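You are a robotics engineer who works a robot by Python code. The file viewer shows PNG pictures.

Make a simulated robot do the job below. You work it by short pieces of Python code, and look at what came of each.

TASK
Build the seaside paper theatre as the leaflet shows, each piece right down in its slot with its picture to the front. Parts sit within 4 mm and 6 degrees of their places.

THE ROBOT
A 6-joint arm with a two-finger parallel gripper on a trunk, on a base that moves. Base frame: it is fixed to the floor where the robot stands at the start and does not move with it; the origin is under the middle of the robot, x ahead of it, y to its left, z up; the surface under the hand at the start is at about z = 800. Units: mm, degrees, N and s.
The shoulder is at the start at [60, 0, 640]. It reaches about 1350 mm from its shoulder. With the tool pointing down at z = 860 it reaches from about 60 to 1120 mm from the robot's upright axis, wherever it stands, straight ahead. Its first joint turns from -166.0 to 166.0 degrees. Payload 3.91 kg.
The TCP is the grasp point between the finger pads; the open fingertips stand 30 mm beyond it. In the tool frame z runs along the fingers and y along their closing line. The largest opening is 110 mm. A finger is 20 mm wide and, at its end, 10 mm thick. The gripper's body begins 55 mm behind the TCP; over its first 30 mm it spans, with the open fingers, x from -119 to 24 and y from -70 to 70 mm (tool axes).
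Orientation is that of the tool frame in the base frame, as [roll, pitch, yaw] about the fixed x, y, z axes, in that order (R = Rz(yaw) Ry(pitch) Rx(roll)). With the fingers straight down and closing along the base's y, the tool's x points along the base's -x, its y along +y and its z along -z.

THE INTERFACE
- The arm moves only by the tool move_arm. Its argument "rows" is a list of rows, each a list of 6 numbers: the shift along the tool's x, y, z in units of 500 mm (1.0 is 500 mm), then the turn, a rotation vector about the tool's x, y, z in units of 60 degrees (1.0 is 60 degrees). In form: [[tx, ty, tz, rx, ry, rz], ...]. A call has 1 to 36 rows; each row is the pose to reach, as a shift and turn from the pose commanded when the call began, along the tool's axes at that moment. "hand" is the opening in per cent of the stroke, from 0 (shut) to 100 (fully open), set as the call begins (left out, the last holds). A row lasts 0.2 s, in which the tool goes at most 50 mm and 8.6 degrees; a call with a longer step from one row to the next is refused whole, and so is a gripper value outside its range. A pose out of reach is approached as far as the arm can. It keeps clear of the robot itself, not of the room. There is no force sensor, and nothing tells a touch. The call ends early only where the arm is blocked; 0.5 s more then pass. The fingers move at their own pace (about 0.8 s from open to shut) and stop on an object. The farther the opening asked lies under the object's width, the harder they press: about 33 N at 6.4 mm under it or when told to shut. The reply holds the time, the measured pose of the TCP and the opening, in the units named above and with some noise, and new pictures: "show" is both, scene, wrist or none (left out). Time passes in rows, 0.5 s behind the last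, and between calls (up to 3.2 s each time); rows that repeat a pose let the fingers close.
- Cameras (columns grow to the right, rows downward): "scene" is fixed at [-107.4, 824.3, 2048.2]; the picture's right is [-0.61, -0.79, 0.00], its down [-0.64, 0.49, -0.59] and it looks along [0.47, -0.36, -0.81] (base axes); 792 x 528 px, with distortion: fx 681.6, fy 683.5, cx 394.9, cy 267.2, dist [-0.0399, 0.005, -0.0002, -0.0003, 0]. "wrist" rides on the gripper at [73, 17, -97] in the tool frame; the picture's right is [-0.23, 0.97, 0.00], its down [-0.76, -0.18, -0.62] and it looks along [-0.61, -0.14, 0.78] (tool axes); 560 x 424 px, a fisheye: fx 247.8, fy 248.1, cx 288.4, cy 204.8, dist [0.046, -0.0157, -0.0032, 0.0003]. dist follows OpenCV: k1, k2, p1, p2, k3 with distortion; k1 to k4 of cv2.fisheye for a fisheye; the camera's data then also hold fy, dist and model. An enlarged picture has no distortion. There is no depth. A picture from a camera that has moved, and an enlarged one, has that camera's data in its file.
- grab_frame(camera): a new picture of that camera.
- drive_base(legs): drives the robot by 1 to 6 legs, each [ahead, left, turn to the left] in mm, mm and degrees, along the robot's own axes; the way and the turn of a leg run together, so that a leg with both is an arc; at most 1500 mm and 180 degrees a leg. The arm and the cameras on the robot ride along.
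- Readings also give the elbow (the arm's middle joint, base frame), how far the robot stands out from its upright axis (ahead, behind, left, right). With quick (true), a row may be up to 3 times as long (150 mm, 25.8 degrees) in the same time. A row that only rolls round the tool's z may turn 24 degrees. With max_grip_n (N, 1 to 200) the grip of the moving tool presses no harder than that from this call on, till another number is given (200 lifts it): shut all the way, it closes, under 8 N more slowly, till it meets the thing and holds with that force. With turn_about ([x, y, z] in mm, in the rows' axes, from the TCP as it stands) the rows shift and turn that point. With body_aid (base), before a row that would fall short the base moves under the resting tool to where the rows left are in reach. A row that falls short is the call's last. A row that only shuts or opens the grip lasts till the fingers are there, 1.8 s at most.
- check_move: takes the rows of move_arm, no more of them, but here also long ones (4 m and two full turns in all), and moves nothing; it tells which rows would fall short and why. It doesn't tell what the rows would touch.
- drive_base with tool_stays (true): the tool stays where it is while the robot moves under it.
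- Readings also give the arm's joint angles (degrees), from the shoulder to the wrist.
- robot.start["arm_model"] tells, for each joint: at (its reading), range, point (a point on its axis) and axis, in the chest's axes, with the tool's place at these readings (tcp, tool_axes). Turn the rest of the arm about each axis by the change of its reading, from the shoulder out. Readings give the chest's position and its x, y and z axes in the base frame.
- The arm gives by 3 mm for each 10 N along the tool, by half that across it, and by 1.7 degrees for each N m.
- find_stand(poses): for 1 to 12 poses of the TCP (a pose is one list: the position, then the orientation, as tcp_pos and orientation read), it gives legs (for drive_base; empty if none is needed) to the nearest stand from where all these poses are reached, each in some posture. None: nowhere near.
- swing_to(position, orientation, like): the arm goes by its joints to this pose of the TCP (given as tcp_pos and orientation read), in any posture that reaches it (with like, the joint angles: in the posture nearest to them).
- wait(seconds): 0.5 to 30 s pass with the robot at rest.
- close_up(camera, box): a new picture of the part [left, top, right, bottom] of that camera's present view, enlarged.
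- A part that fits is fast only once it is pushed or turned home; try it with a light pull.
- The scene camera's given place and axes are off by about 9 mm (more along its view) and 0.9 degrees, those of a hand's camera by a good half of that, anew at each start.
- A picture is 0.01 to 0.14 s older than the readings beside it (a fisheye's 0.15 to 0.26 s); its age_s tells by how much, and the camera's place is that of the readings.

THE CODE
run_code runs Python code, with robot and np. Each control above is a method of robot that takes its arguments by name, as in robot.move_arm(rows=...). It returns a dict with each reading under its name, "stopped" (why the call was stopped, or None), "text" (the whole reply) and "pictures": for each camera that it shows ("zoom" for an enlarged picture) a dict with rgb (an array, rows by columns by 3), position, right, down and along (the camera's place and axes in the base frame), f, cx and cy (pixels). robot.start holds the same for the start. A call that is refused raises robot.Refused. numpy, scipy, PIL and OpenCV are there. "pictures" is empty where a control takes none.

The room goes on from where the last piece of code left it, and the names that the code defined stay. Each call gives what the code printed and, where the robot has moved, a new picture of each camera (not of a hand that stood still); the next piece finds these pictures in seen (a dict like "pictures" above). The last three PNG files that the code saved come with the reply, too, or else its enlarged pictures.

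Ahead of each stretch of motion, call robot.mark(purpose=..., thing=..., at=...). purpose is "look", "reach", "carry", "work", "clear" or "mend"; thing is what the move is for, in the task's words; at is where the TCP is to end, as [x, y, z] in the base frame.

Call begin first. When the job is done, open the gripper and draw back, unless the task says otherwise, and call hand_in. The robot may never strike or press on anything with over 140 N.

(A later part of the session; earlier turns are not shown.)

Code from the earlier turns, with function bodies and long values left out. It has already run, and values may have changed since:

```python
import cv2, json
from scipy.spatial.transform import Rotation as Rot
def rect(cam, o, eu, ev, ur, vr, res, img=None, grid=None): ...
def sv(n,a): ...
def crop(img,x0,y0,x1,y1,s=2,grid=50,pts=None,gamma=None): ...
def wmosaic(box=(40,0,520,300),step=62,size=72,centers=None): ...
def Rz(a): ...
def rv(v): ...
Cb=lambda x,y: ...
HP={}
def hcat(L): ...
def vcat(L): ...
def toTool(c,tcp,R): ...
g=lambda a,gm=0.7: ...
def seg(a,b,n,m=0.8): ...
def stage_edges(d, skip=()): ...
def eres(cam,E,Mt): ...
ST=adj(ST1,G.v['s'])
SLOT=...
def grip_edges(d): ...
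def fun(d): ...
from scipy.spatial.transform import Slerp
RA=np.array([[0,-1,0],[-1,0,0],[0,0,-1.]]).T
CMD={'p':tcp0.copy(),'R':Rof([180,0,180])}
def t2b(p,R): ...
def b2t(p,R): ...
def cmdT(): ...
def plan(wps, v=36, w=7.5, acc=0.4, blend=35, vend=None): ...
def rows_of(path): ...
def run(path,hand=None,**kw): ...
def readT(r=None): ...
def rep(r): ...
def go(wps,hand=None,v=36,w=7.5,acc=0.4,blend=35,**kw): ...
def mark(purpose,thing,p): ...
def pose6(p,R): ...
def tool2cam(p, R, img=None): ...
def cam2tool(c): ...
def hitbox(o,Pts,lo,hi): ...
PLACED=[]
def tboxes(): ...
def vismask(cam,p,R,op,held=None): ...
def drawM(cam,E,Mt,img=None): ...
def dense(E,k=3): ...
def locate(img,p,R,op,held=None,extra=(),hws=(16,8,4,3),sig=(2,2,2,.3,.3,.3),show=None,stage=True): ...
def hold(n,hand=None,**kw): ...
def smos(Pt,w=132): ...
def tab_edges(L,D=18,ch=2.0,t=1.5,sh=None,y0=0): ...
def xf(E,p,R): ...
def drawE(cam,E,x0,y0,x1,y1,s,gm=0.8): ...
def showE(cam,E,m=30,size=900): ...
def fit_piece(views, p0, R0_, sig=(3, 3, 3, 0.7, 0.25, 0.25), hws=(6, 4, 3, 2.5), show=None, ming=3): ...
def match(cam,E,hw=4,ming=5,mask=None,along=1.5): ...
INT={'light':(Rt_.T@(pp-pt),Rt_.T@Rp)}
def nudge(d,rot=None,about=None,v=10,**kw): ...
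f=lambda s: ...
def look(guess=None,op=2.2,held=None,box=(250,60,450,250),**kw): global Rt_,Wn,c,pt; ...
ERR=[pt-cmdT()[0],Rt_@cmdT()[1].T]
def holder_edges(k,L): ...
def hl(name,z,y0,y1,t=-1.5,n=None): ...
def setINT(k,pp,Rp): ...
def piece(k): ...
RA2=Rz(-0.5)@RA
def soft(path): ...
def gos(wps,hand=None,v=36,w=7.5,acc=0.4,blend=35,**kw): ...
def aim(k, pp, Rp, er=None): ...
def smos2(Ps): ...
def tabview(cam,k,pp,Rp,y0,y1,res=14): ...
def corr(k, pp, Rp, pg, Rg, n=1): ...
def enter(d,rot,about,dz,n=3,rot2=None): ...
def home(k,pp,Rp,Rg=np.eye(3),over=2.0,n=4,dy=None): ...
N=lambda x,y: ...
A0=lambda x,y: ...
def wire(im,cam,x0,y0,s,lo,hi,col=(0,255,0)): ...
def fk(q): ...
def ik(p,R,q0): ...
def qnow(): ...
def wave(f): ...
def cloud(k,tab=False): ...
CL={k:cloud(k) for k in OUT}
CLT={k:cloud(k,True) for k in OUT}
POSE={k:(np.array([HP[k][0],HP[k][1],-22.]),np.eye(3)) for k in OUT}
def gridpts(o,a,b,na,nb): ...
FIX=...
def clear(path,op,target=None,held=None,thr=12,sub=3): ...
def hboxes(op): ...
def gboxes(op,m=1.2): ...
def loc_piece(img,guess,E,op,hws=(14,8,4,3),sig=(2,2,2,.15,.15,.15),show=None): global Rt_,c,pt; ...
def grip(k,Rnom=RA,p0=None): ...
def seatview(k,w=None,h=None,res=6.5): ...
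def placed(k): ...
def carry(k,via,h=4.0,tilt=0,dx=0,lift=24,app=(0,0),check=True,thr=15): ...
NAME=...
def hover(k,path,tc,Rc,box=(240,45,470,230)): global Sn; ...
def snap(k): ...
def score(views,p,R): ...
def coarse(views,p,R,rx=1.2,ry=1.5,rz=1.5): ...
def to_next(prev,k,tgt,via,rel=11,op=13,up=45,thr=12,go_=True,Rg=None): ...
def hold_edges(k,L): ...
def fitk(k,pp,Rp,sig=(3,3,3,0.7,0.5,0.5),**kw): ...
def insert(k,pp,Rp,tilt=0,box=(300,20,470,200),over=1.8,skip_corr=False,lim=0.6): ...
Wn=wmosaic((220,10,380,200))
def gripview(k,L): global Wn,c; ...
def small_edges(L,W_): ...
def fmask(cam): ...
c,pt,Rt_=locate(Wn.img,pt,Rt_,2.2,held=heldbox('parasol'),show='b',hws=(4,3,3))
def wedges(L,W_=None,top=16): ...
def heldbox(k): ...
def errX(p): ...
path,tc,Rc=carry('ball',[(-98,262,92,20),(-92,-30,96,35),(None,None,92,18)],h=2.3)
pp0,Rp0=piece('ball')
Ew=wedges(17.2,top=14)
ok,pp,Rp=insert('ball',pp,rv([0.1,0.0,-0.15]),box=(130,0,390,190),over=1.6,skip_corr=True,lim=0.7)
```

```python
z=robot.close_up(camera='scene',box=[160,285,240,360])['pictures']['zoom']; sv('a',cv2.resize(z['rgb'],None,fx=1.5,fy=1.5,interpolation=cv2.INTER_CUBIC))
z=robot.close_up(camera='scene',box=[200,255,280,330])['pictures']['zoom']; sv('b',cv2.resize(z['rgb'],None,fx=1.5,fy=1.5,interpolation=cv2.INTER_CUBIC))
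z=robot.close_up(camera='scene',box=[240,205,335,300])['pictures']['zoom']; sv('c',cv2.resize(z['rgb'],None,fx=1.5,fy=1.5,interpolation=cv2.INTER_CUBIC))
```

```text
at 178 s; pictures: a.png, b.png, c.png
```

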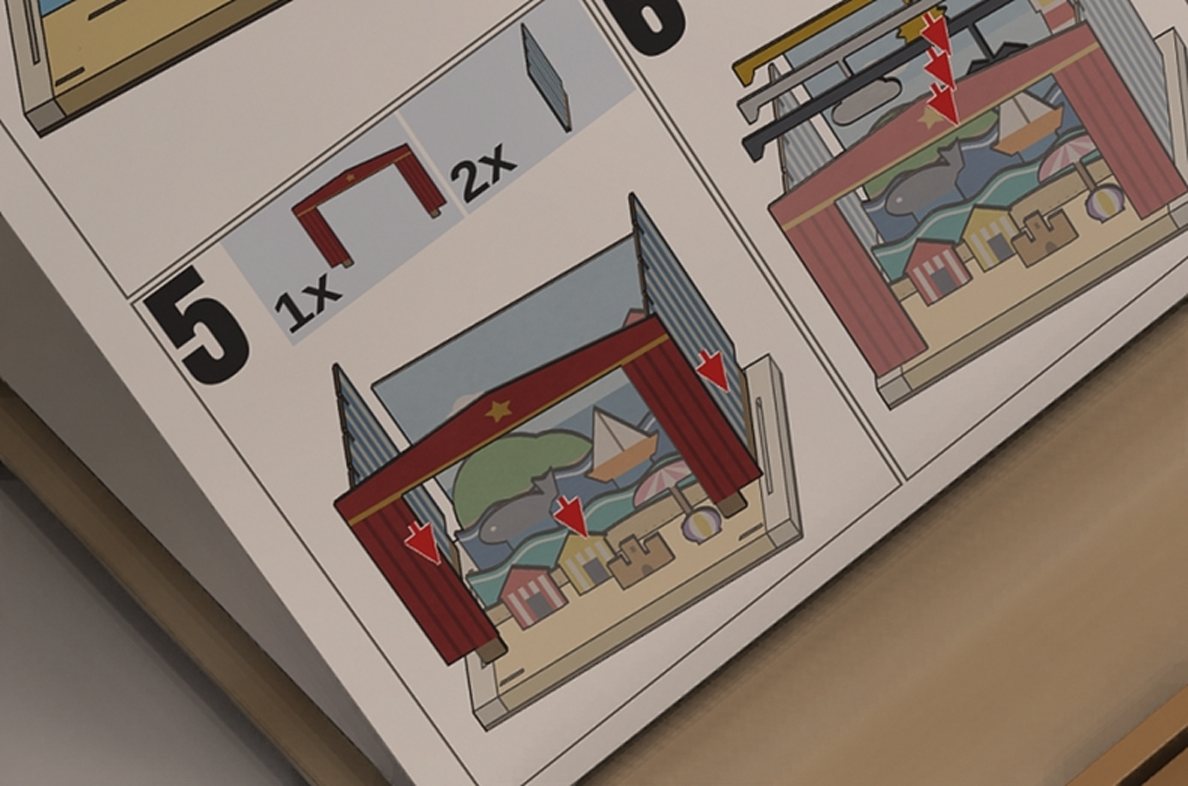

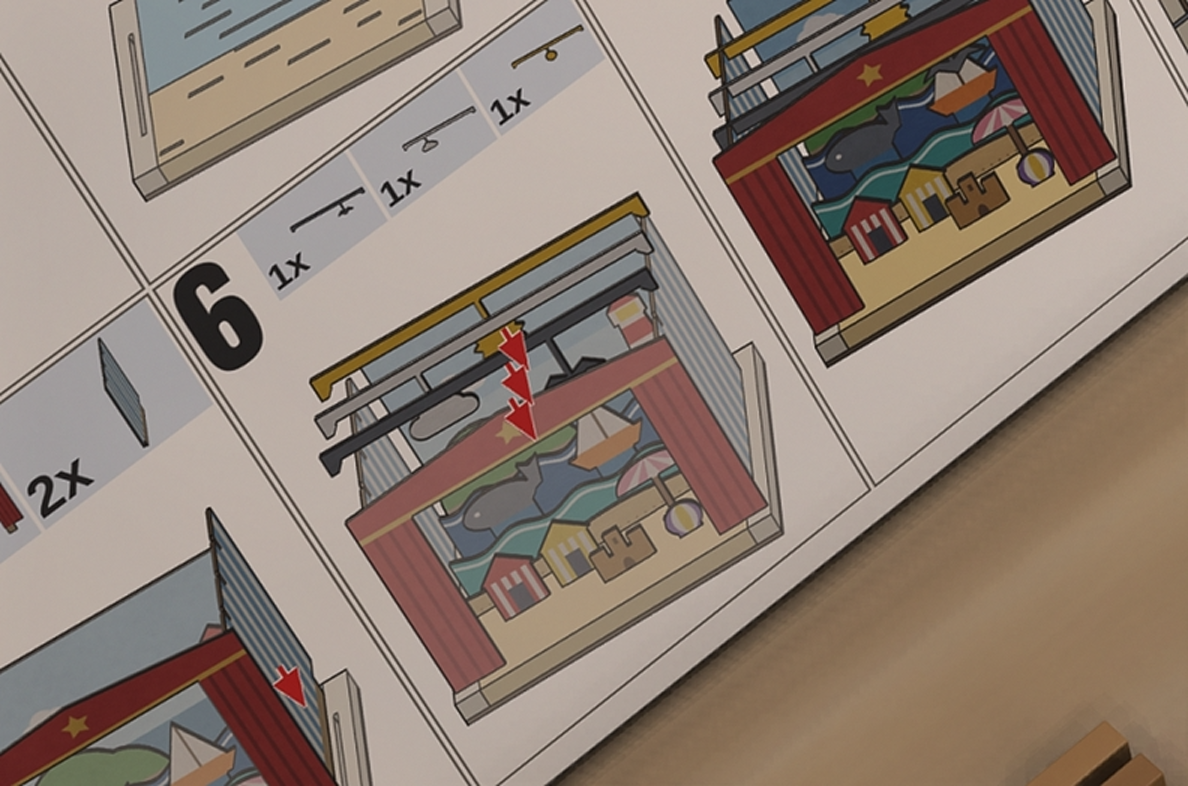

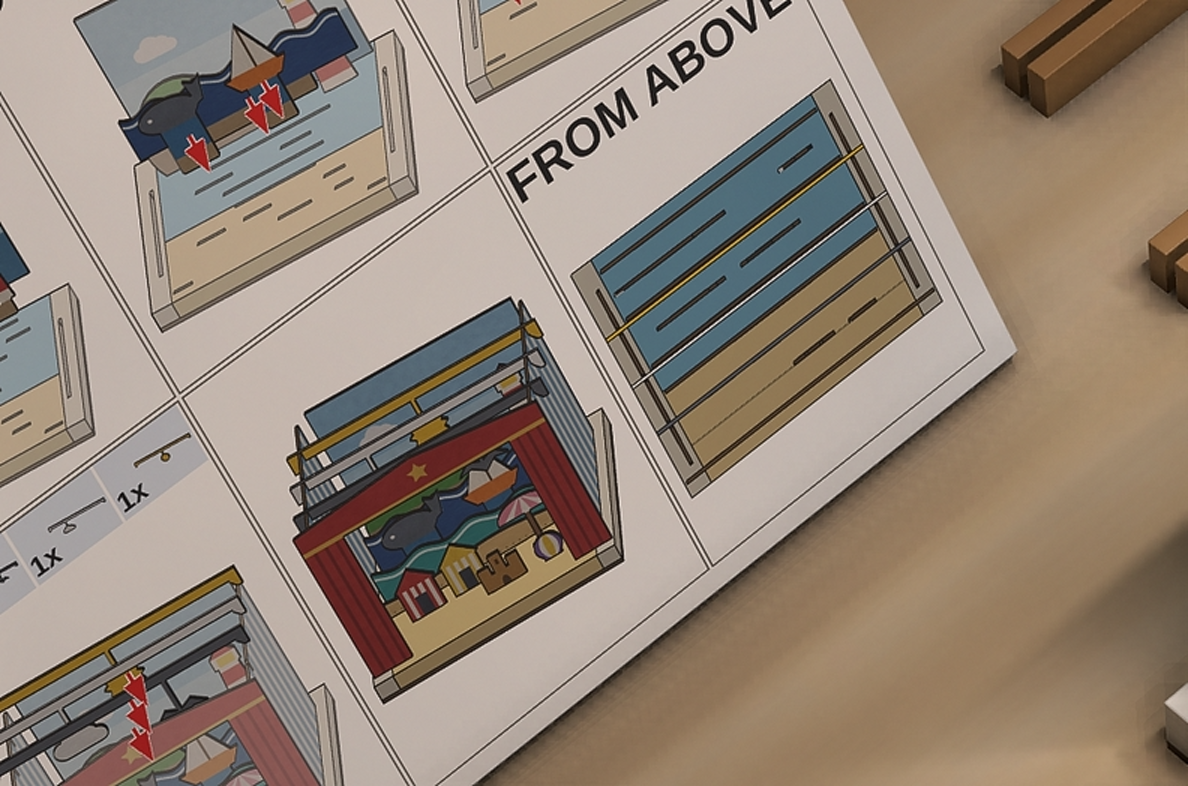

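```python
q0=qnow(); print(q0)
print('base origin in T',b2t(np.array([0,0,0.]),np.eye(3))[0],'scene',ST.pos)
for nm,p,R in [('wallF',[83,-385,150],RA),('wallB',[154,-344,150],RA),('R',[0,-117,154],Rz(90)@RA),('R-30',[-30,-117,154],Rz(90)@RA),('R+30',[30,-117,154],Rz(90)@RA),('L',[0,117,154],Rz(90)@RA),('R-',[0,-117,154],Rz(-90)@RA),('arch',[233,-345,180],RA),('archP',[-92,0,184],RA)]:
    print(nm,np.round(ik(np.array(p,float),R,q0),1))
print(robot.start['arm_model'])
```

```text
[-25.4 -15.8 126.1   0.   69.7 -73.1]
base origin in T [-521.55 -173.55 -830.47] scene [-502.76  657.41 1230.06]
wallF [  11.4   -1.1  100.9   -0.    80.2 -110.4]
wallB [   5.7    4.3   94.9   -0.    80.8 -104.7]
R [ -17.   -12.2  111.1   -0.    81.1 -172. ]
R-30 [ -17.5  -15.1  113.6   -0.    81.6 -171.4]
R+30 [ -16.5   -9.3  108.6   -0.    80.7 -172.5]
L [ -41.9   -4.1  103.6   -0.    80.5 -147.1]
R- [-17.  -12.2 111.1  -0.   81.1   8. ]
arch [   4.2   11.7   82.6   -0.    85.7 -103.2]
archP [-35.1 -17.7 112.4  -0.   85.3 -63.8]
{'at': [13.4, -5.69, 0.0, 93.2, -0.05, 92.33, -13.42], 'range': [[-164.0, 164.0], [-84.0, 118.0], [0.0, 0.0], [2.0, 147.0], [-164.0, 164.0], [-115.0, 115.0], [-172.0, 172.0]], 'point': [[-1.2, 0.2, -149.3], [-1.6, 0.2, 0.7], [-19.2, 4.4, 177.6], [-15.5, 3.4, 595.1], [152.6, -36.6, 649.3], [514.2, -122.8, 666.5], [514.5, -122.9, 596.5]], 'axis': [[0.0025, -0.0004, -1.0], [0.2317, 0.9728, 0.0002], [0.0, 0.0, 0.0], [0.2317, 0.9728, 0.0002], [0.9718, -0.2315, 0.046], [0.2318, 0.9728, -0.0006], [0.0051, -0.0018, -1.0]], 'slides': [False, False, False, False, False, False, False], 'tcp': [515.2, -123.2, 461.5], 'tool_axes': [[-1.0, -0.0003, -0.0051], [-0.0003, 1.0, -0.0019], [0.0051, -0.0018, -1.0]]}
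at 178 s; pictures: none, as the robot has not moved
```

```python
POSE['ball']=(np.array([-68,-66,-18.]),np.eye(3))
print({k:(CL[k].min(0).round(1),CL[k].max(0).round(1),len(CL[k]),len(CLT[k])) for k in ['wallF','wallB','arch','cloud','sun','gull']})
print({k:(v.min(0).round(0),v.max(0).round(0)) for k,v in FIX.items()})
p,R=cmdT()
tgt=np.array([80,-385,150.]); tc=tgt-np.array([0,1.2,0.])
up=[(p,R)]+plan([(p+[0,0,66],R,22)])
save=dict(CMD); CMD['p'],CMD['R']=t2b(*up[-1])
path=soft(plan([(np.array([-50,-190,190.]),RA2,36,50),(tc+[0,0,72],RA2,36,30),(tc,RA2,16)]))
CMD.update(save)
clear(up,8.8,target='ball',thr=15); clear(up[-1:]+path,24,target='wallF',thr=25)
print(len(up),len(path)); print(HP)
```

```text
{'wallF': (array([ -1.5, -82. ,  18. ]), array([  1.5,  82. , 188. ]), 1960, 2140), 'wallB': (array([ -1.5, -82. ,  18. ]), array([  1.5,  82. , 188. ]), 1960, 2140), 'arch': (array([  -1.5, -128. ,   18. ]), array([  1.5, 128. , 218. ]), 1892, 1940), 'cloud': (array([  -1.5, -130. ,   10. ]), array([  1.5, 130. ,  77. ]), 826, 826), 'sun': (array([  -1.5, -130. ,   10. ]), array([  1.5, 130. ,  77. ]), 828, 828), 'gull': (array([  -1.5, -130. ,   10. ]), array([  1.5, 130. ,  77. ]), 826, 826)}
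{'leaflet': (array([226.,  69., -22.]), array([375., 489., 242.])), 'stage': (array([-105., -130.,    0.]), array([105., 130.,   0.])), 'board': (array([-150., -500.,  -22.]), array([410., 500., -22.]))}
rows 6 clear {('tip-1', 'parasol'): (7.9, 2), ('fin-1', 'parasol'): (2.9, 2), ('tip1', 'stage'): (8.9, 0), ('tip-1', 'stage'): (8.8, 0)} | j range [-25. -17. 120.   0.  70. -74.] [-25. -16. 126.   0.  77. -74.]
rows 20 clear {('tip-1', 'parasol'): (0.3, 0), ('fin-1', 'parasol'): (0.0, 0), ('tip1', 'castle'): (21.5, 0), ('tip-1', 'castle'): (21.5, 0), ('tip1', 'ball'): (10.8, 0), ('tip-1', 'ball'): (10.9, 0)} | j range [ -25.  -18.   95.   -0.   72. -111.] [ 12.  -1. 124.   0.  87. -74.]
6 19
{'back': [290, -70], 'island': [210, 0], 'boat': [210, -125], 'archL': [np.float64(230.07184391971924), np.float64(-247.65825072234463)], 'blue': [140, 345], 'green': [80, 345], 'sand': [20, 345], 'whale': [-40, 270], 'ball': [-100, 270], 'red': [-40, 360], 'castle': [-100, 345], 'yellow': [-40, 435], 'parasol': [-100, 430], 'light': [80, -241], 'wallF': [80, -386], 'wallB': [150, -346], 'cloud': [10, -345], 'sun': [-45, -345], 'gull': [-100, -345], 'arch': [230, -345]}
at 178 s; pictures: none, as the robot has not moved
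```

```python
mark('clear','beach ball',up[-1][0]); run(up,6.5); PLACED.append('ball')
path=soft(plan([(np.array([-50,-190,190.]),RA2,36,50),(tc+[0,0,72],RA2,36,30),(tc,RA2,16)]))
clear(path,24,target='wallF',thr=20)
mark('reach','side wall',tc); run(path+[path[-1]],22)
Wn=wmosaic((170,20,420,260)); c=tool2cam(tgt,RA2,Wn.img)
sv('a',showE(c,holder_edges('wallF',120),m=160,size=1000)); sv('b',seatview('ball',w=45,h=70))
```

```text
t 180.7 cmd [-65.67 -65.52 104.05] read-cmd [-0.2  -1.02 -0.72] rot [-0.2   0.08 -0.23] open 7.8 j [-25.5, -17.1, 0.0, 120.2, -0.1, 77.1, -73.0]
rows 19 clear {('tip-1', 'parasol'): (14.1, 0)} | j range [ -25.  -18.   95.   -0.   77. -111.] [ 12.  -1. 120.   0.  87. -74.]
t 184.8 cmd [  80.  -386.2  150. ] read-cmd [ 0.06 -0.53  0.13] rot [-0.1   0.    0.02] open 24.5 j [11.6, -1.7, 0.0, 101.3, -0.1, 80.2, -110.1]
at 185 s; pictures: scene, wrist, a.png, b.png
```

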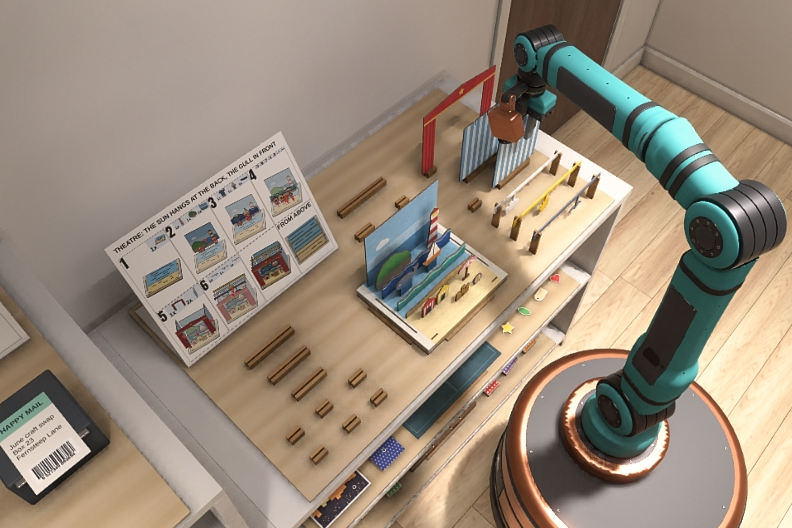

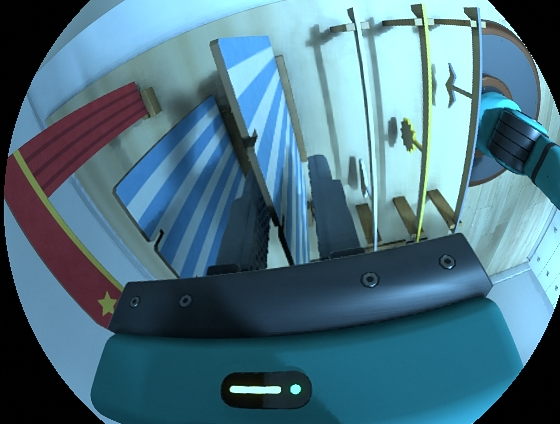

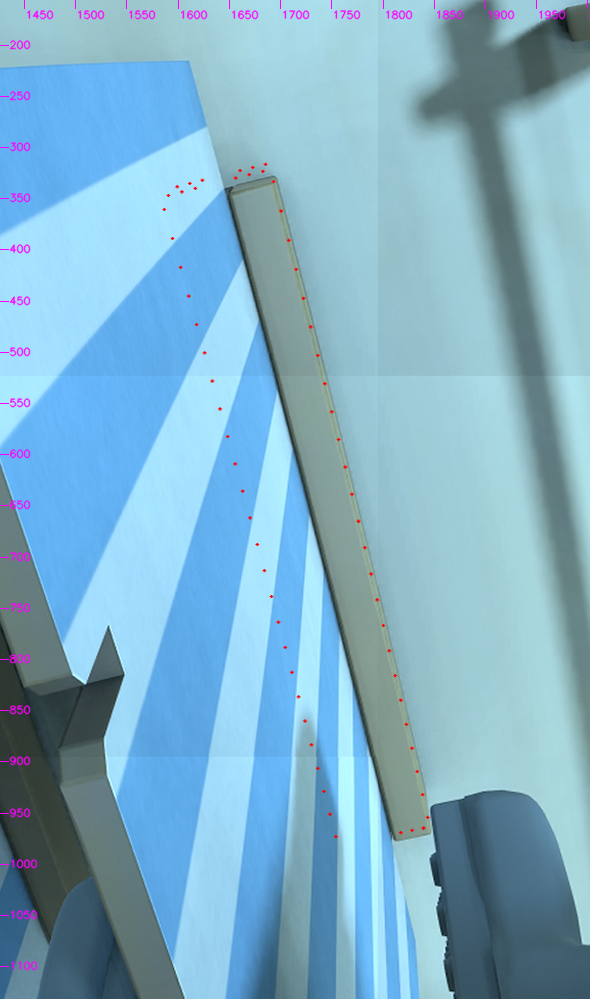

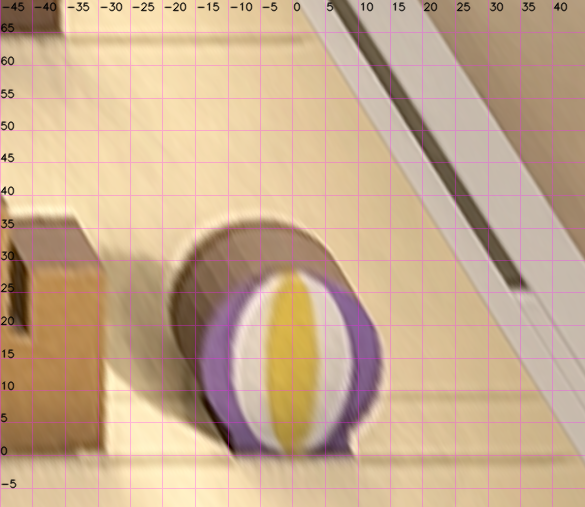

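```python
for D in (CL,CLT): D['wallL']=D['wallF']; D['wallR']=D['wallB']
POSE['wallL']=POSE.pop('wallF'); POSE['wallR']=POSE.pop('wallB')
NAME.update(wallL='side wall',wallR='side wall',arch='red arch',sun='sun rod',cloud='cloud rod',gull='gull rod')
pt,Rt_=tgt.copy(),RA2.copy()
r=grip('wallL',p0=[80,-385,-22])
robot.wait(seconds=0.5) if False else None
Wn=wmosaic((170,10,350,270)); ct=tool2cam(np.zeros(3),np.eye(3),Wn.img)
# tool frame: plane y=+1.7, u = x, v = -z
sv('a',rect(ct,[0,1.7,0],[1,0,0],[0,0,-1],(5,95),(-25,30),12,grid=5))
sv('b',crop(Wn.img,1000,100,2100,1600,0.7))
```

```text
t 185.4 cmd [  80.  -386.2  150. ] read-cmd [ 0.48 -0.39  0.23] rot [-0.1   0.    0.12] open 2.7 j [11.5, -1.7, 0.0, 101.3, -0.1, 80.2, -110.1]
in tool [  0.    0.2 172. ]
at 185 s; pictures: scene, wrist, a.png, b.png
```

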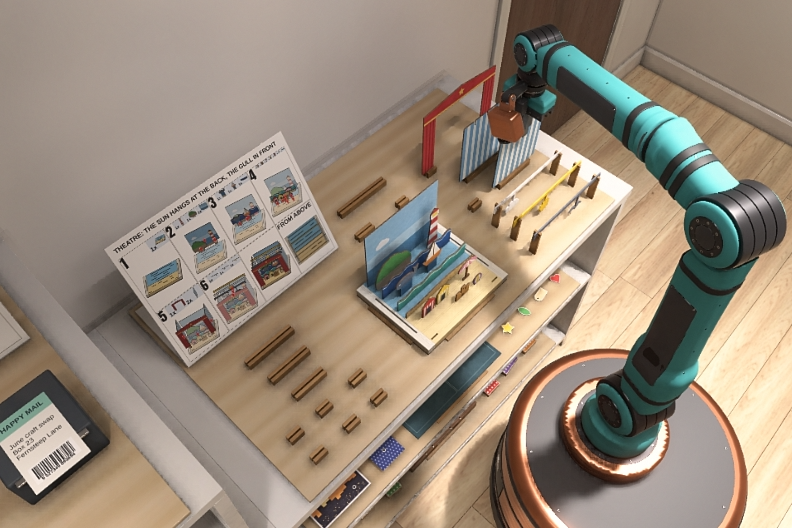

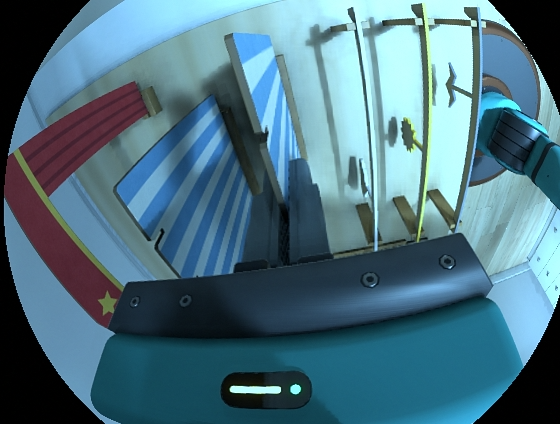

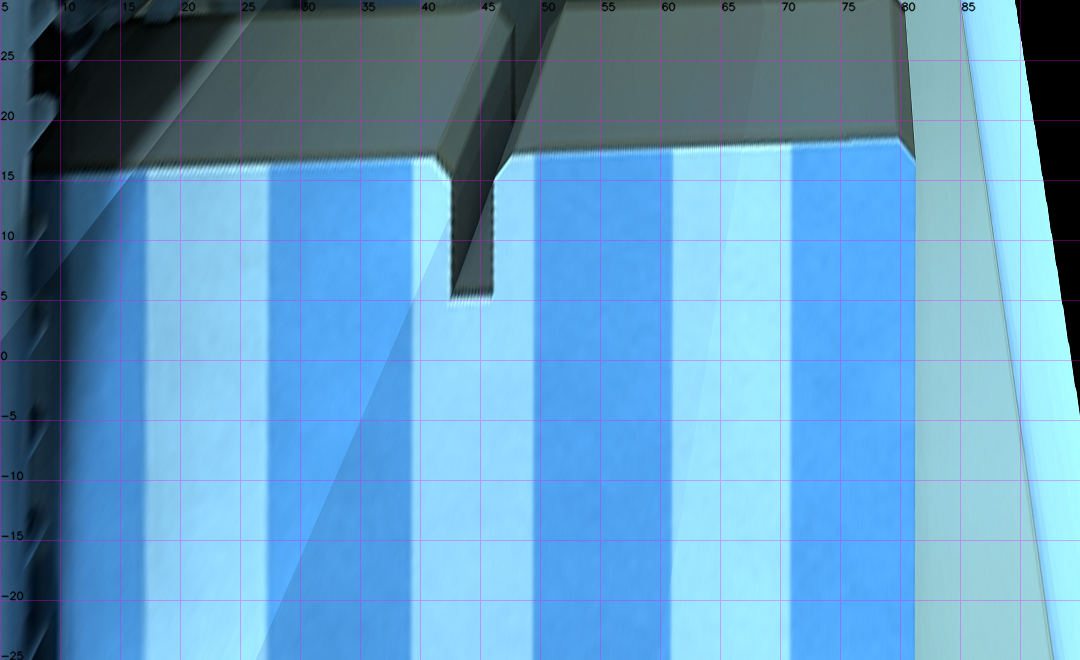

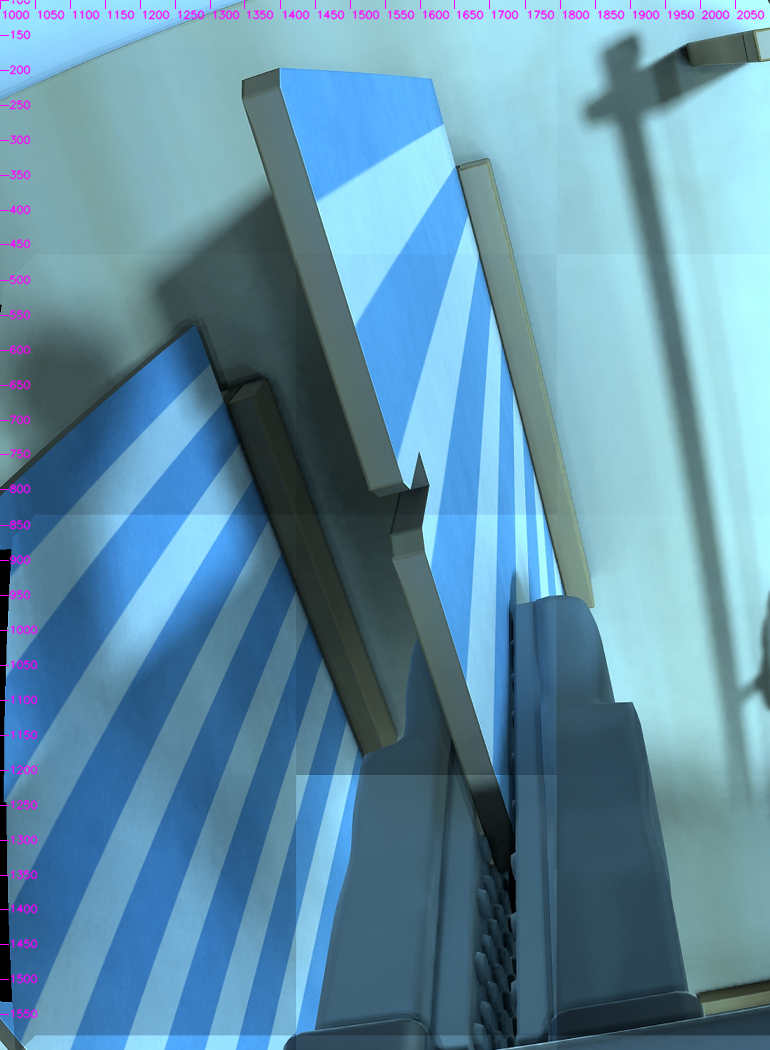

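```python
INT['wallL']=(np.array([-0.4,0.2,172.4]),INT['wallL'][1])
RS={'wallL':Rz(90)}
def inS(k,pp,Rp):
    o=np.array([SLOT[k][0],SLOT[k][1],0.]); q=RS[k].T@(pp-o); Q=RS[k].T@Rp
    h=SLOT[k][2]/2-2
    print('slot frame',q.round(2),Rot.from_matrix(Q).as_rotvec(degrees=True).round(2),'near',(q+Q@[0,-h,0]).round(2),'far',(q+Q@[0,h,0]).round(2)); return q,Q
k='wallL'; p,R=cmdT()
tc,Rc=aim(k,[0,117,5.5],Rz(90)@rv([1.2,0,0])); print(tc)
Rm=lambda a:Slerp([0,1],Rot.from_matrix([R,Rc]))(a).as_matrix()
wps=[(p+[0,0,30],R,14,6),(np.array([62,-375,252.]),R,30,35),(np.array([-22,-255,288.]),Rm(0.5),36,50),(np.array([-35,-100,292.]),Rc,36,50),(np.array([-25,112,292.]),Rc,36,45),(tc+[0,5,60],Rc,32,20),(tc+[0,0,16],Rc,24,7),(tc,Rc,10)]
path=soft(plan(wps)); clear(path,2.2,held=k,thr=30)
```

```text
[  6.64 117.39 177.05]
rows 32 clear {('HELD', 'light'): (27.5, 18), ('HELD', 'boat'): (24.2, 19), ('HELD', 'back'): (9.1, 31), ('HELD', 'island'): (7.8, 29), ('HELD', 'blue'): (7.8, 31), ('HELD', 'green'): (7.8, 31), ('HELD', 'whale'): (25.8, 31), ('HELD', 'sand'): (7.8, 29), ('HELD', 'red'): (28.8, 31)} | j range [ -42.  -15.   91.   -0.   80. -169.] [  12.   -1.  101.    1.   97. -110.]
at 185 s; pictures: none, as the robot has not moved
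```

```python
wps=[(p+[0,0,30],R,14,6),(np.array([62,-375,252.]),R,30,35),(np.array([-22,-255,290.]),Rm(0.33),36,50),(np.array([-38,-90,296.]),Rm(0.68),36,50),(np.array([-25,112,292.]),Rc,36,45),(tc+[0,5,60],Rc,32,20),(tc+[0,0,16],Rc,24,7),(tc,Rc,10)]
path=soft(plan(wps)); clear(path,2.2,held=k,thr=30)
print(robot.check_move(rows=[[float(x) for x in q] for q in rows_of(path)])['text'][:300])
mark('carry','side wall',tc-[0,0,23]); r=run(path+[path[-1]])
Wn=wmosaic((170,10,450,250)); sv('a',crop(Wn.img,1000,50,2700,1500,0.7))
Sn=smos2([[-90,117,0],[90,117,0],[-90,117,190],[90,117,190]]); sv('b',g(rect(Sn,[0,118.5,0],[-1,0,0],[0,0,1],(-100,100),(-15,60),6,grid=10),0.8))
```

```text
rows 28 clear {('HELD', 'boat'): (27.3, 16), ('HELD', 'back'): (9.1, 27), ('HELD', 'island'): (7.8, 25), ('HELD', 'blue'): (7.8, 27), ('HELD', 'green'): (7.8, 27), ('HELD', 'whale'): (25.8, 27), ('HELD', 'sand'): (7.8, 25), ('HELD', 'red'): (28.8, 27)} | j range [ -42.  -15.   91.   -0.   81. -148.] [  12.   -1.  101.    1.   97. -110.]
every row is in reach
t 191.8 cmd [  6.64 117.39 177.05] read-cmd [ 1.16  1.15 -0.92] rot [-0.29 -0.02 -0.22] open 2.7 j [-41.6, -3.5, 0.0, 100.5, 0.4, 84.1, -146.9]
at 192 s; pictures: scene, wrist, a.png, b.png
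```

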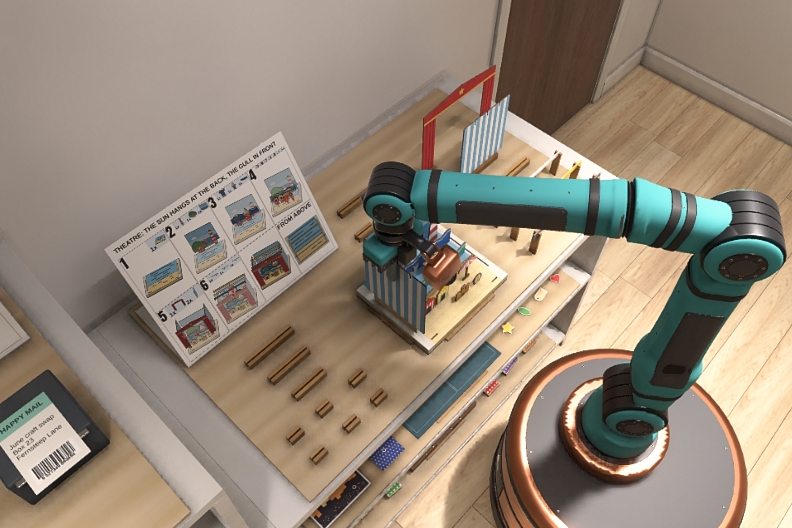

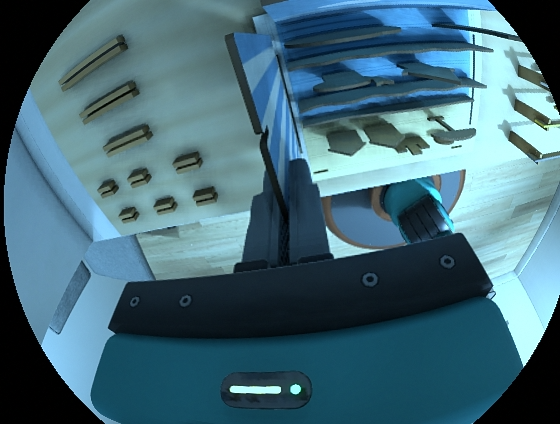

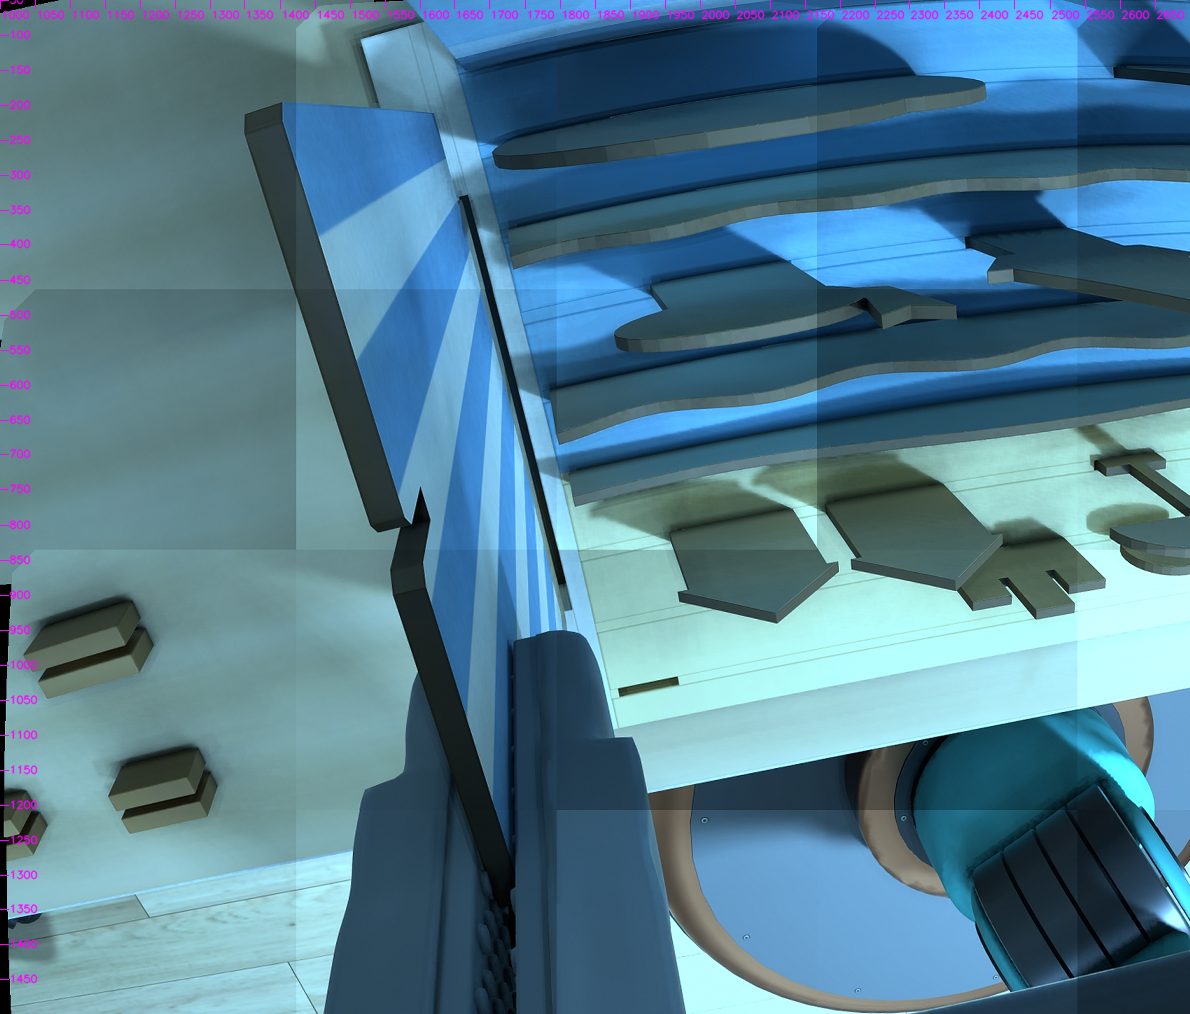

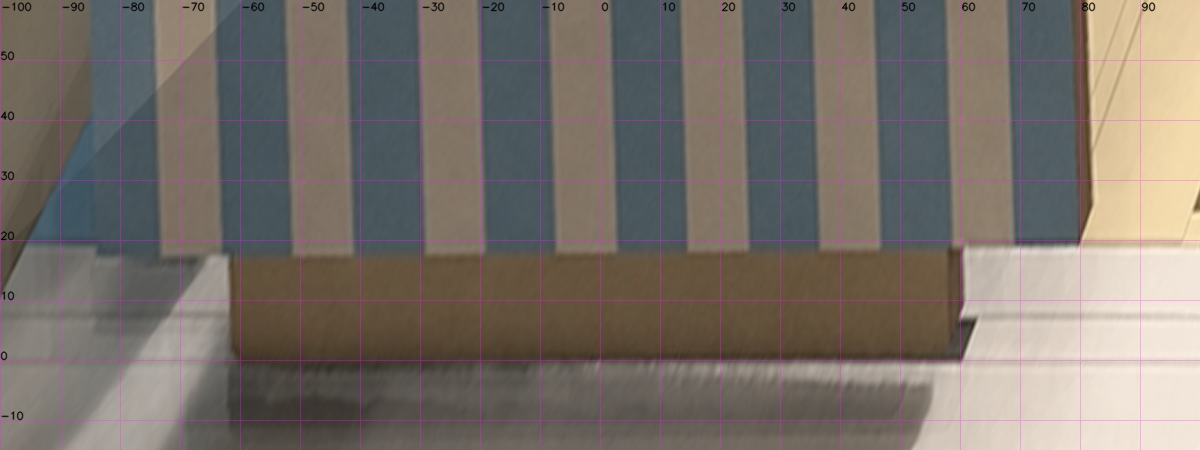

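```python
ERR[0]=np.array([-1.5,2,0.8]); 
c,pt,Rt_=locate(Wn.img,tc+ERR[0],rv([-0.1,-0.12,-0.1])@Rc,2.2,held=heldbox(k),show='c',sig=(3,3,2,.4,.4,.4))
ERR[0]=pt-cmdT()[0]; ERR[1]=Rt_@cmdT()[1].T
pp,Rp=piece(k); inS(k,pp,Rp)
def wall_edges(side):
    # side=-1: face x=-1.5 ; +1: face x=+1.5
    t=1.5*side; h=59.6
    return dict(bot=hl('bot',0,-h+2,h-2,t=t,n=40), shA=hl('shA',18,-81.5,-h,t=t,n=8), shB=hl('shB',18,h,81.5,t=t,n=8), sh=hl('sh',18,-h,h,t=t,n=40),
      vA=('vA',)+seg([t,-h,2],[t,-h,18],8,1.5)+(None,), vB=('vB',)+seg([t,h,2],[t,h,18],8,1.5)+(None,),
      wA=('wA',)+seg([t,-82,18],[t,-82,120],20,2)+(None,), wB=('wB',)+seg([t,82,18],[t,82,120],20,2)+(None,))
ew=wall_edges(-1); es=wall_edges(1)
Ew=[ew[n] for n in ('bot','shA','wA')]; Es=[es[n] for n in ('shA','shB','sh','vA','vB','wA','wB')]
sv('a',showE(c,xf(Ew,pp,Rp),m=40,size=1300)); sv('b',showE(Sn,xf(Es+[es['bot']],pp,Rp),size=1100))
```

```text
n 231 inl 229 rms 0.3 sd [0.08 0.1  0.08 0.02 0.02 0.01] | tool [  4.39 119.75 177.25] true-cmd [-2.25  2.36  0.2 ] rot [-0.1  -0.11 -0.25]
piece [  0.34 119.25   4.9 ] [ 0.95  0.95 89.85]
slot frame [ 2.25 -0.34  4.9 ] [ 1.21  0.   -0.15] near [  2.1  -58.32   3.67] far [ 2.4  57.65  6.13]
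at 192 s; pictures: c.png, a.png, b.png
```

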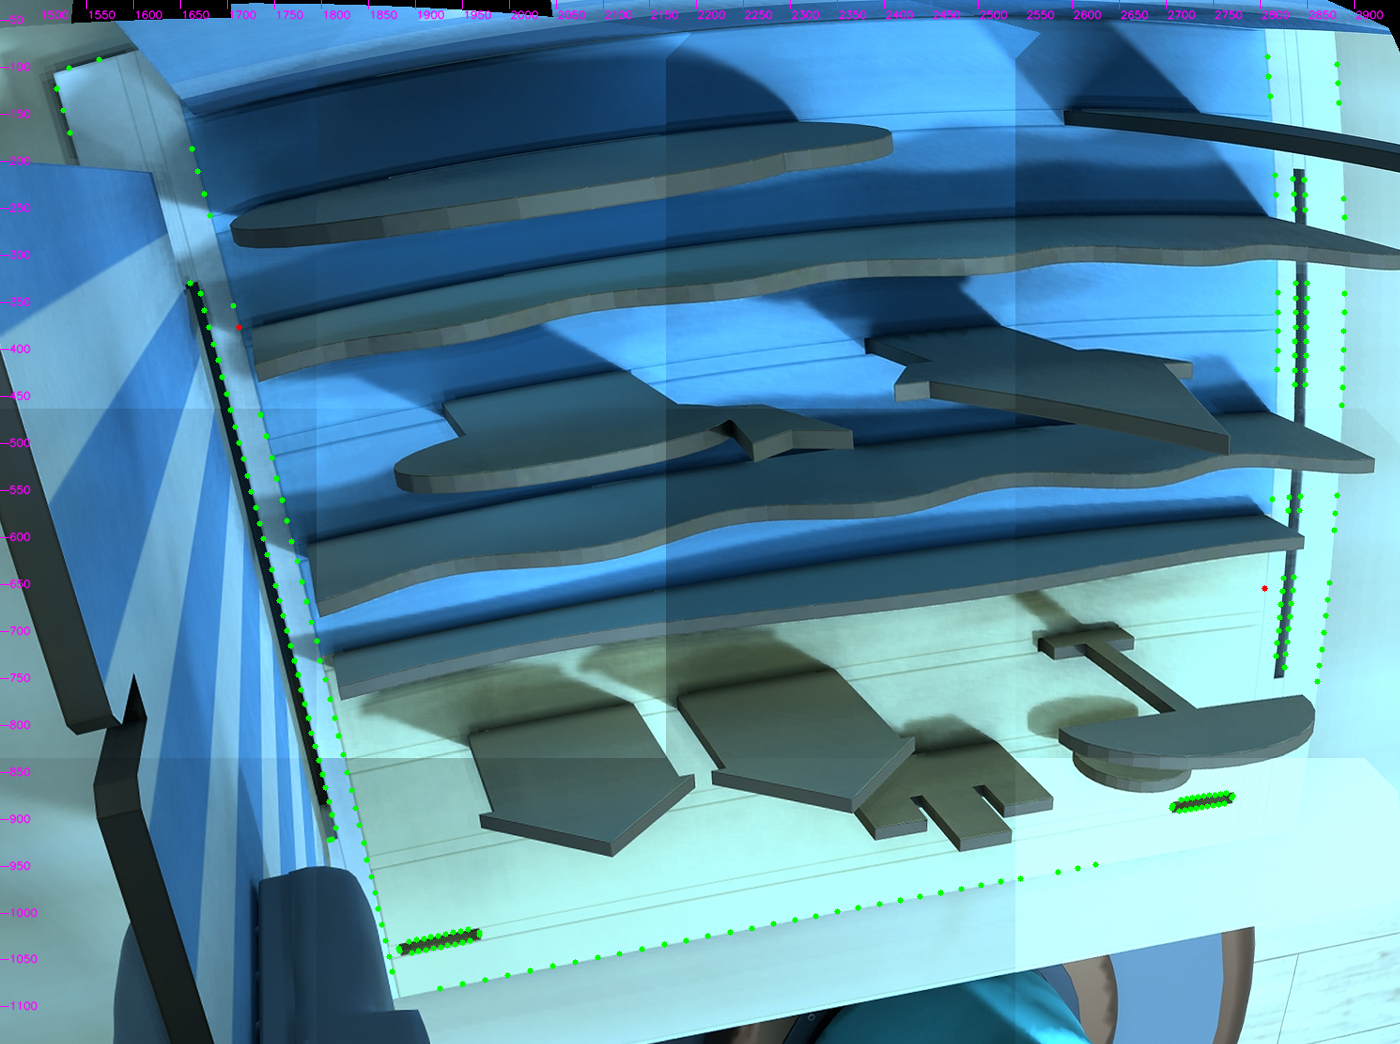

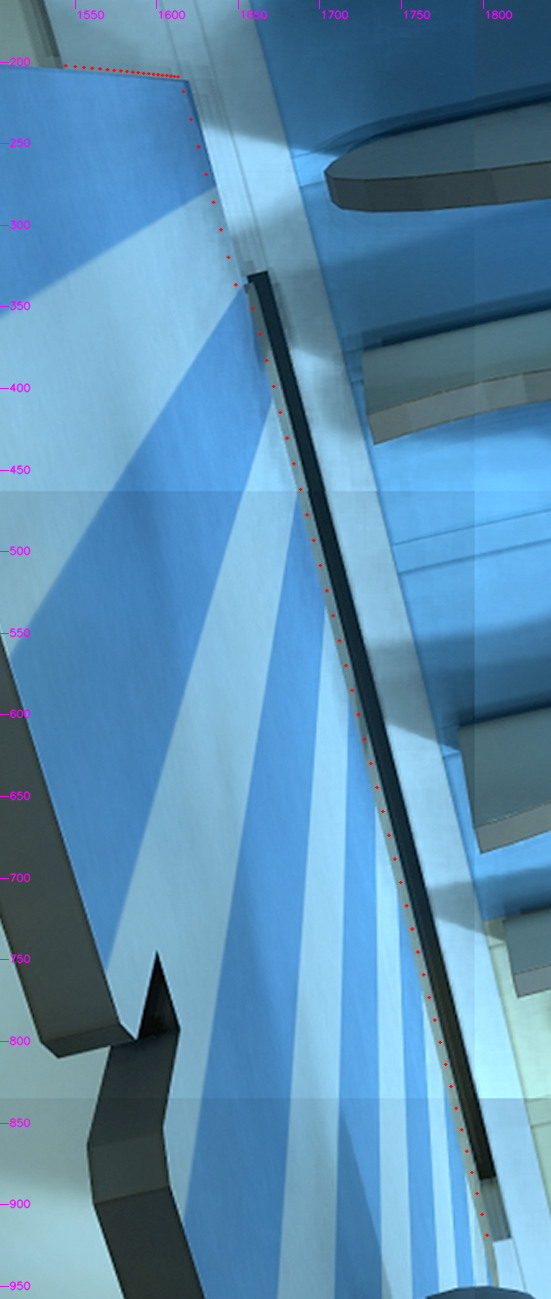

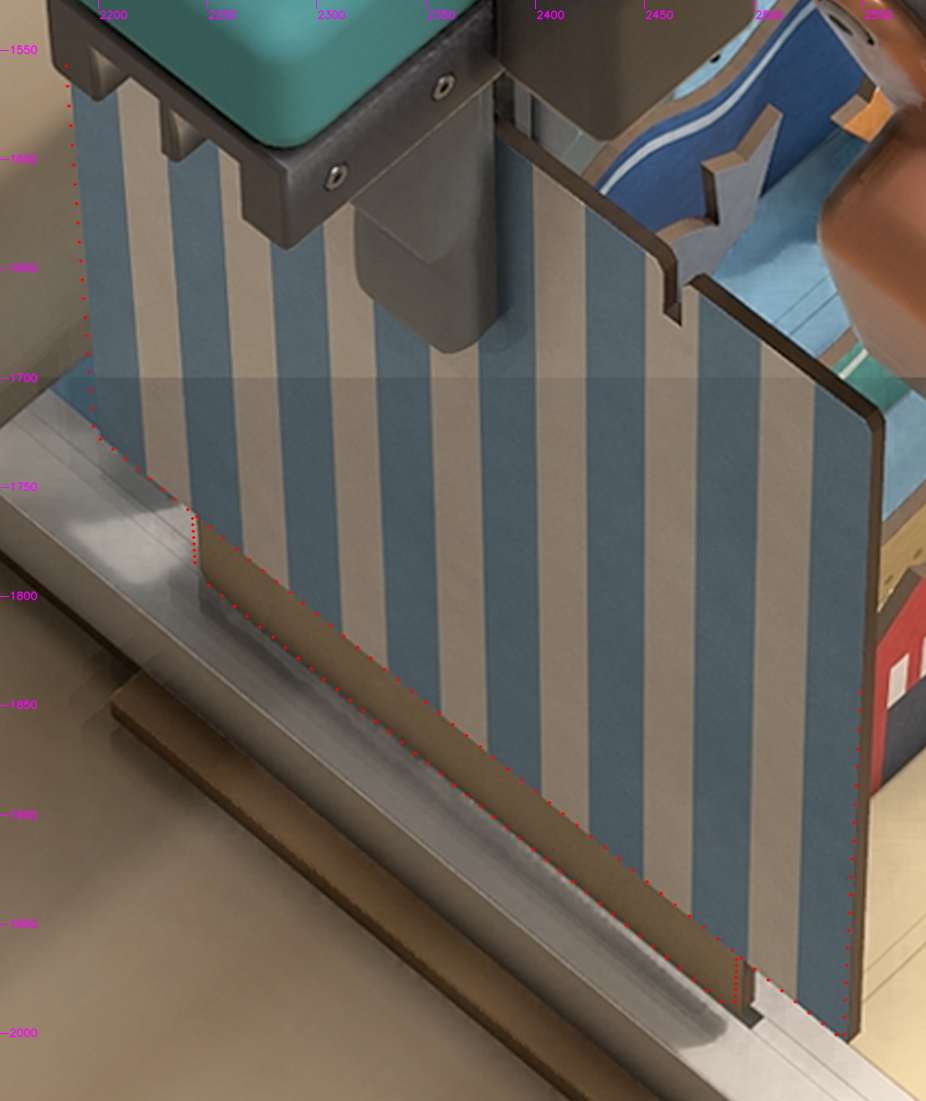

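```python
Es=[es[n] for n in ('shA','shB','sh','vA','vB','wA','wB')]
pp1,Rp1=fit_piece([(c,Ew,0.4,None),(Sn,Es,0.5,None)],pp+[-0.6,-0.55,0],Rp,hws=(3,2.5,2),sig=(2,2,1.5,.25,.3,.3),show='a',ming=2); inS(k,pp1,Rp1)
sv('b',showE(c,xf(Ew,pp1,Rp1),m=40,size=1300))
```

```text
bot:40 -0.18/0.30 shA:8 0.23/0.06 wA:20 -0.04/0.70
   shA:8 0.11/0.58 shB:8 0.29/0.11 sh:39 -0.07/0.15 vA:8 1.04/0.17 vB:8 -0.51/0.17 wA:18 -0.06/0.20 wB:20 0.15/0.52
piece [ -0.1  118.79   4.28] rot [ 0.74  1.32 89.67] sd [0.03 0.01 0.06 0.03 0.02 0.01]
slot frame [1.79 0.1  4.28] [ 1.31  0.37 -0.33] near [  1.45 -57.88   2.95] far [ 2.12 58.09  5.61]
at 192 s; pictures: a.png, b.png
```

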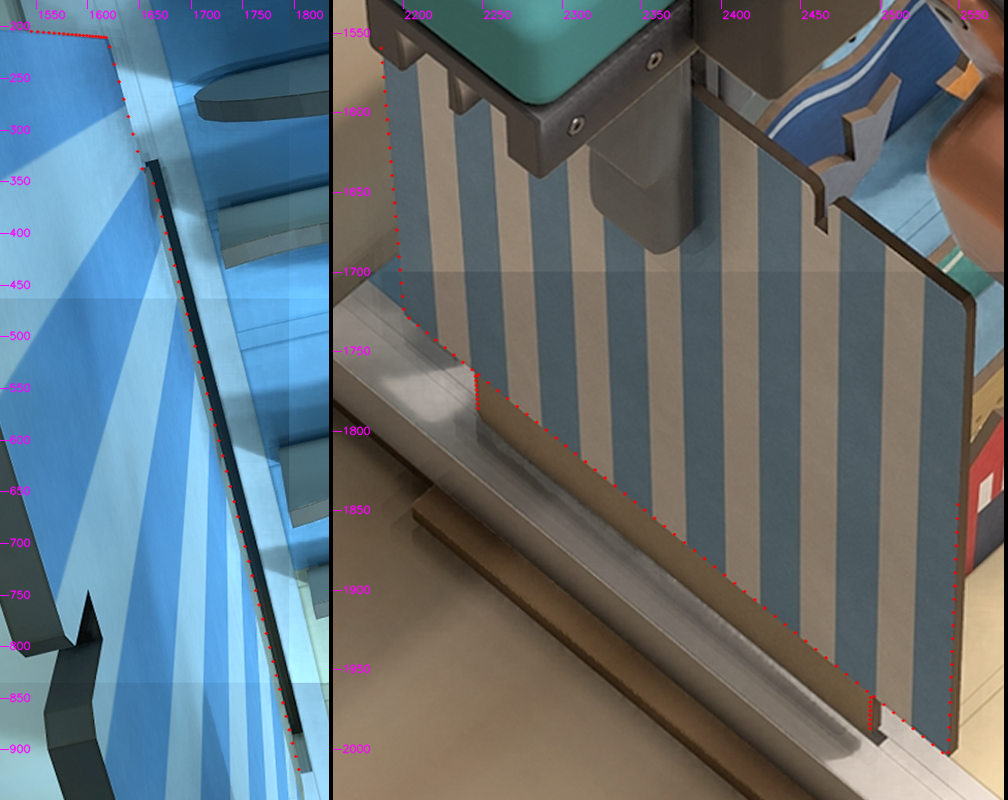

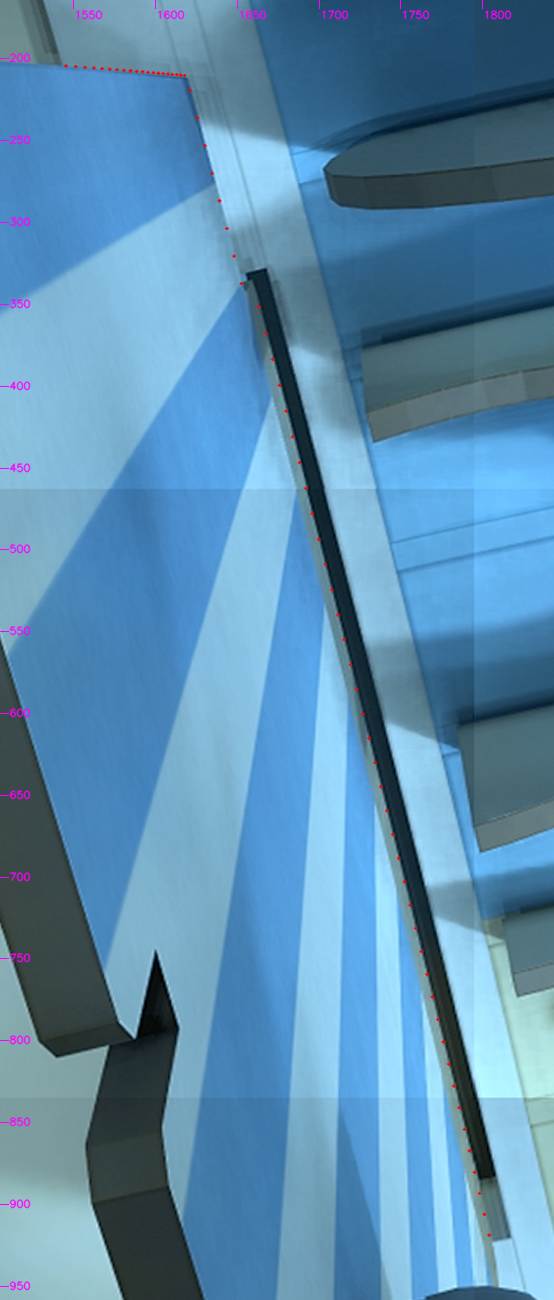

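```python
setINT(k,pp1,Rp1); print(INT[k][0])
corr(k,pp1,Rp1,[0,117,2.4],Rz(90)@rv([1.3,0.25,0]),n=2)
def wlook(k,box=(230,10,480,200),fit=True,scene=True):
    global Sn
    look(held=heldbox(k),box=box); pp,Rp=piece(k); inS(k,pp,Rp)
    y=SLOT[k][1]
    if scene: Sn=smos2([[-90,y,0],[90,y,0],[-90,y,130],[90,y,130]])
    if fit:
        pp,Rp=fit_piece([(c,Ew,0.4,None)]+([(Sn,Es,0.5,None)] if scene else []),pp,Rp,hws=(2.5,2),sig=(1,1,1,.2,.2,.3),ming=2); inS(k,pp,Rp)
    return pp,Rp
pp,Rp=wlook(k)
sv('a',showE(c,xf(Ew[:2],pp,Rp),m=40,size=1500)); sv('b',g(rect(Sn,[0,118.5,0],[-1,0,0],[0,0,1],(-100,100),(-15,40),6,grid=10),0.8))
```

```text
[ -0.82   0.67 173.03]
t 192.7 cmd [  6.7  115.24 175.18] read-cmd [-1.21  0.83 -0.54] rot [-0.52 -0.01 -0.04] open 2.7 j [-41.4, -3.6, 0.0, 100.7, 0.4, 84.0, -147.6]
n 184 inl 183 rms 0.22 sd [0.09 0.11 0.11 0.02 0.02 0.01] | tool [  3.64 117.26 176.41] true-cmd [-3.06  2.03  1.24] rot [-0.27 -0.07 -0.07]
piece [ -0.93 116.16   3.45] [ 0.73  1.38 90.18]
slot frame [-0.84  0.93  3.45] [1.34 0.42 0.18] near [ -0.67 -57.06   2.09] far [-1.02 58.91  4.81]
   bot:38 -0.02/0.38 shA:8 0.34/0.08 wA:20 -0.06/0.72
   shA:8 -0.72/1.09 shB:8 0.14/0.10 sh:39 -0.04/0.20 vA:8 0.85/0.22 vB:7 -0.49/0.08 wA:20 0.03/0.79 wB:19 0.03/0.21
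piece [ -0.91 116.16   3.43] rot [ 0.71  1.5  90.2 ] sd [0.03 0.01 0.06 0.03 0.02 0.01]
slot frame [-0.84  0.91  3.43] [1.41 0.5  0.21] near [ -0.63 -57.08   2.01] far [-1.04 58.89  4.86]
at 193 s; pictures: scene, wrist, a.png, b.png
```

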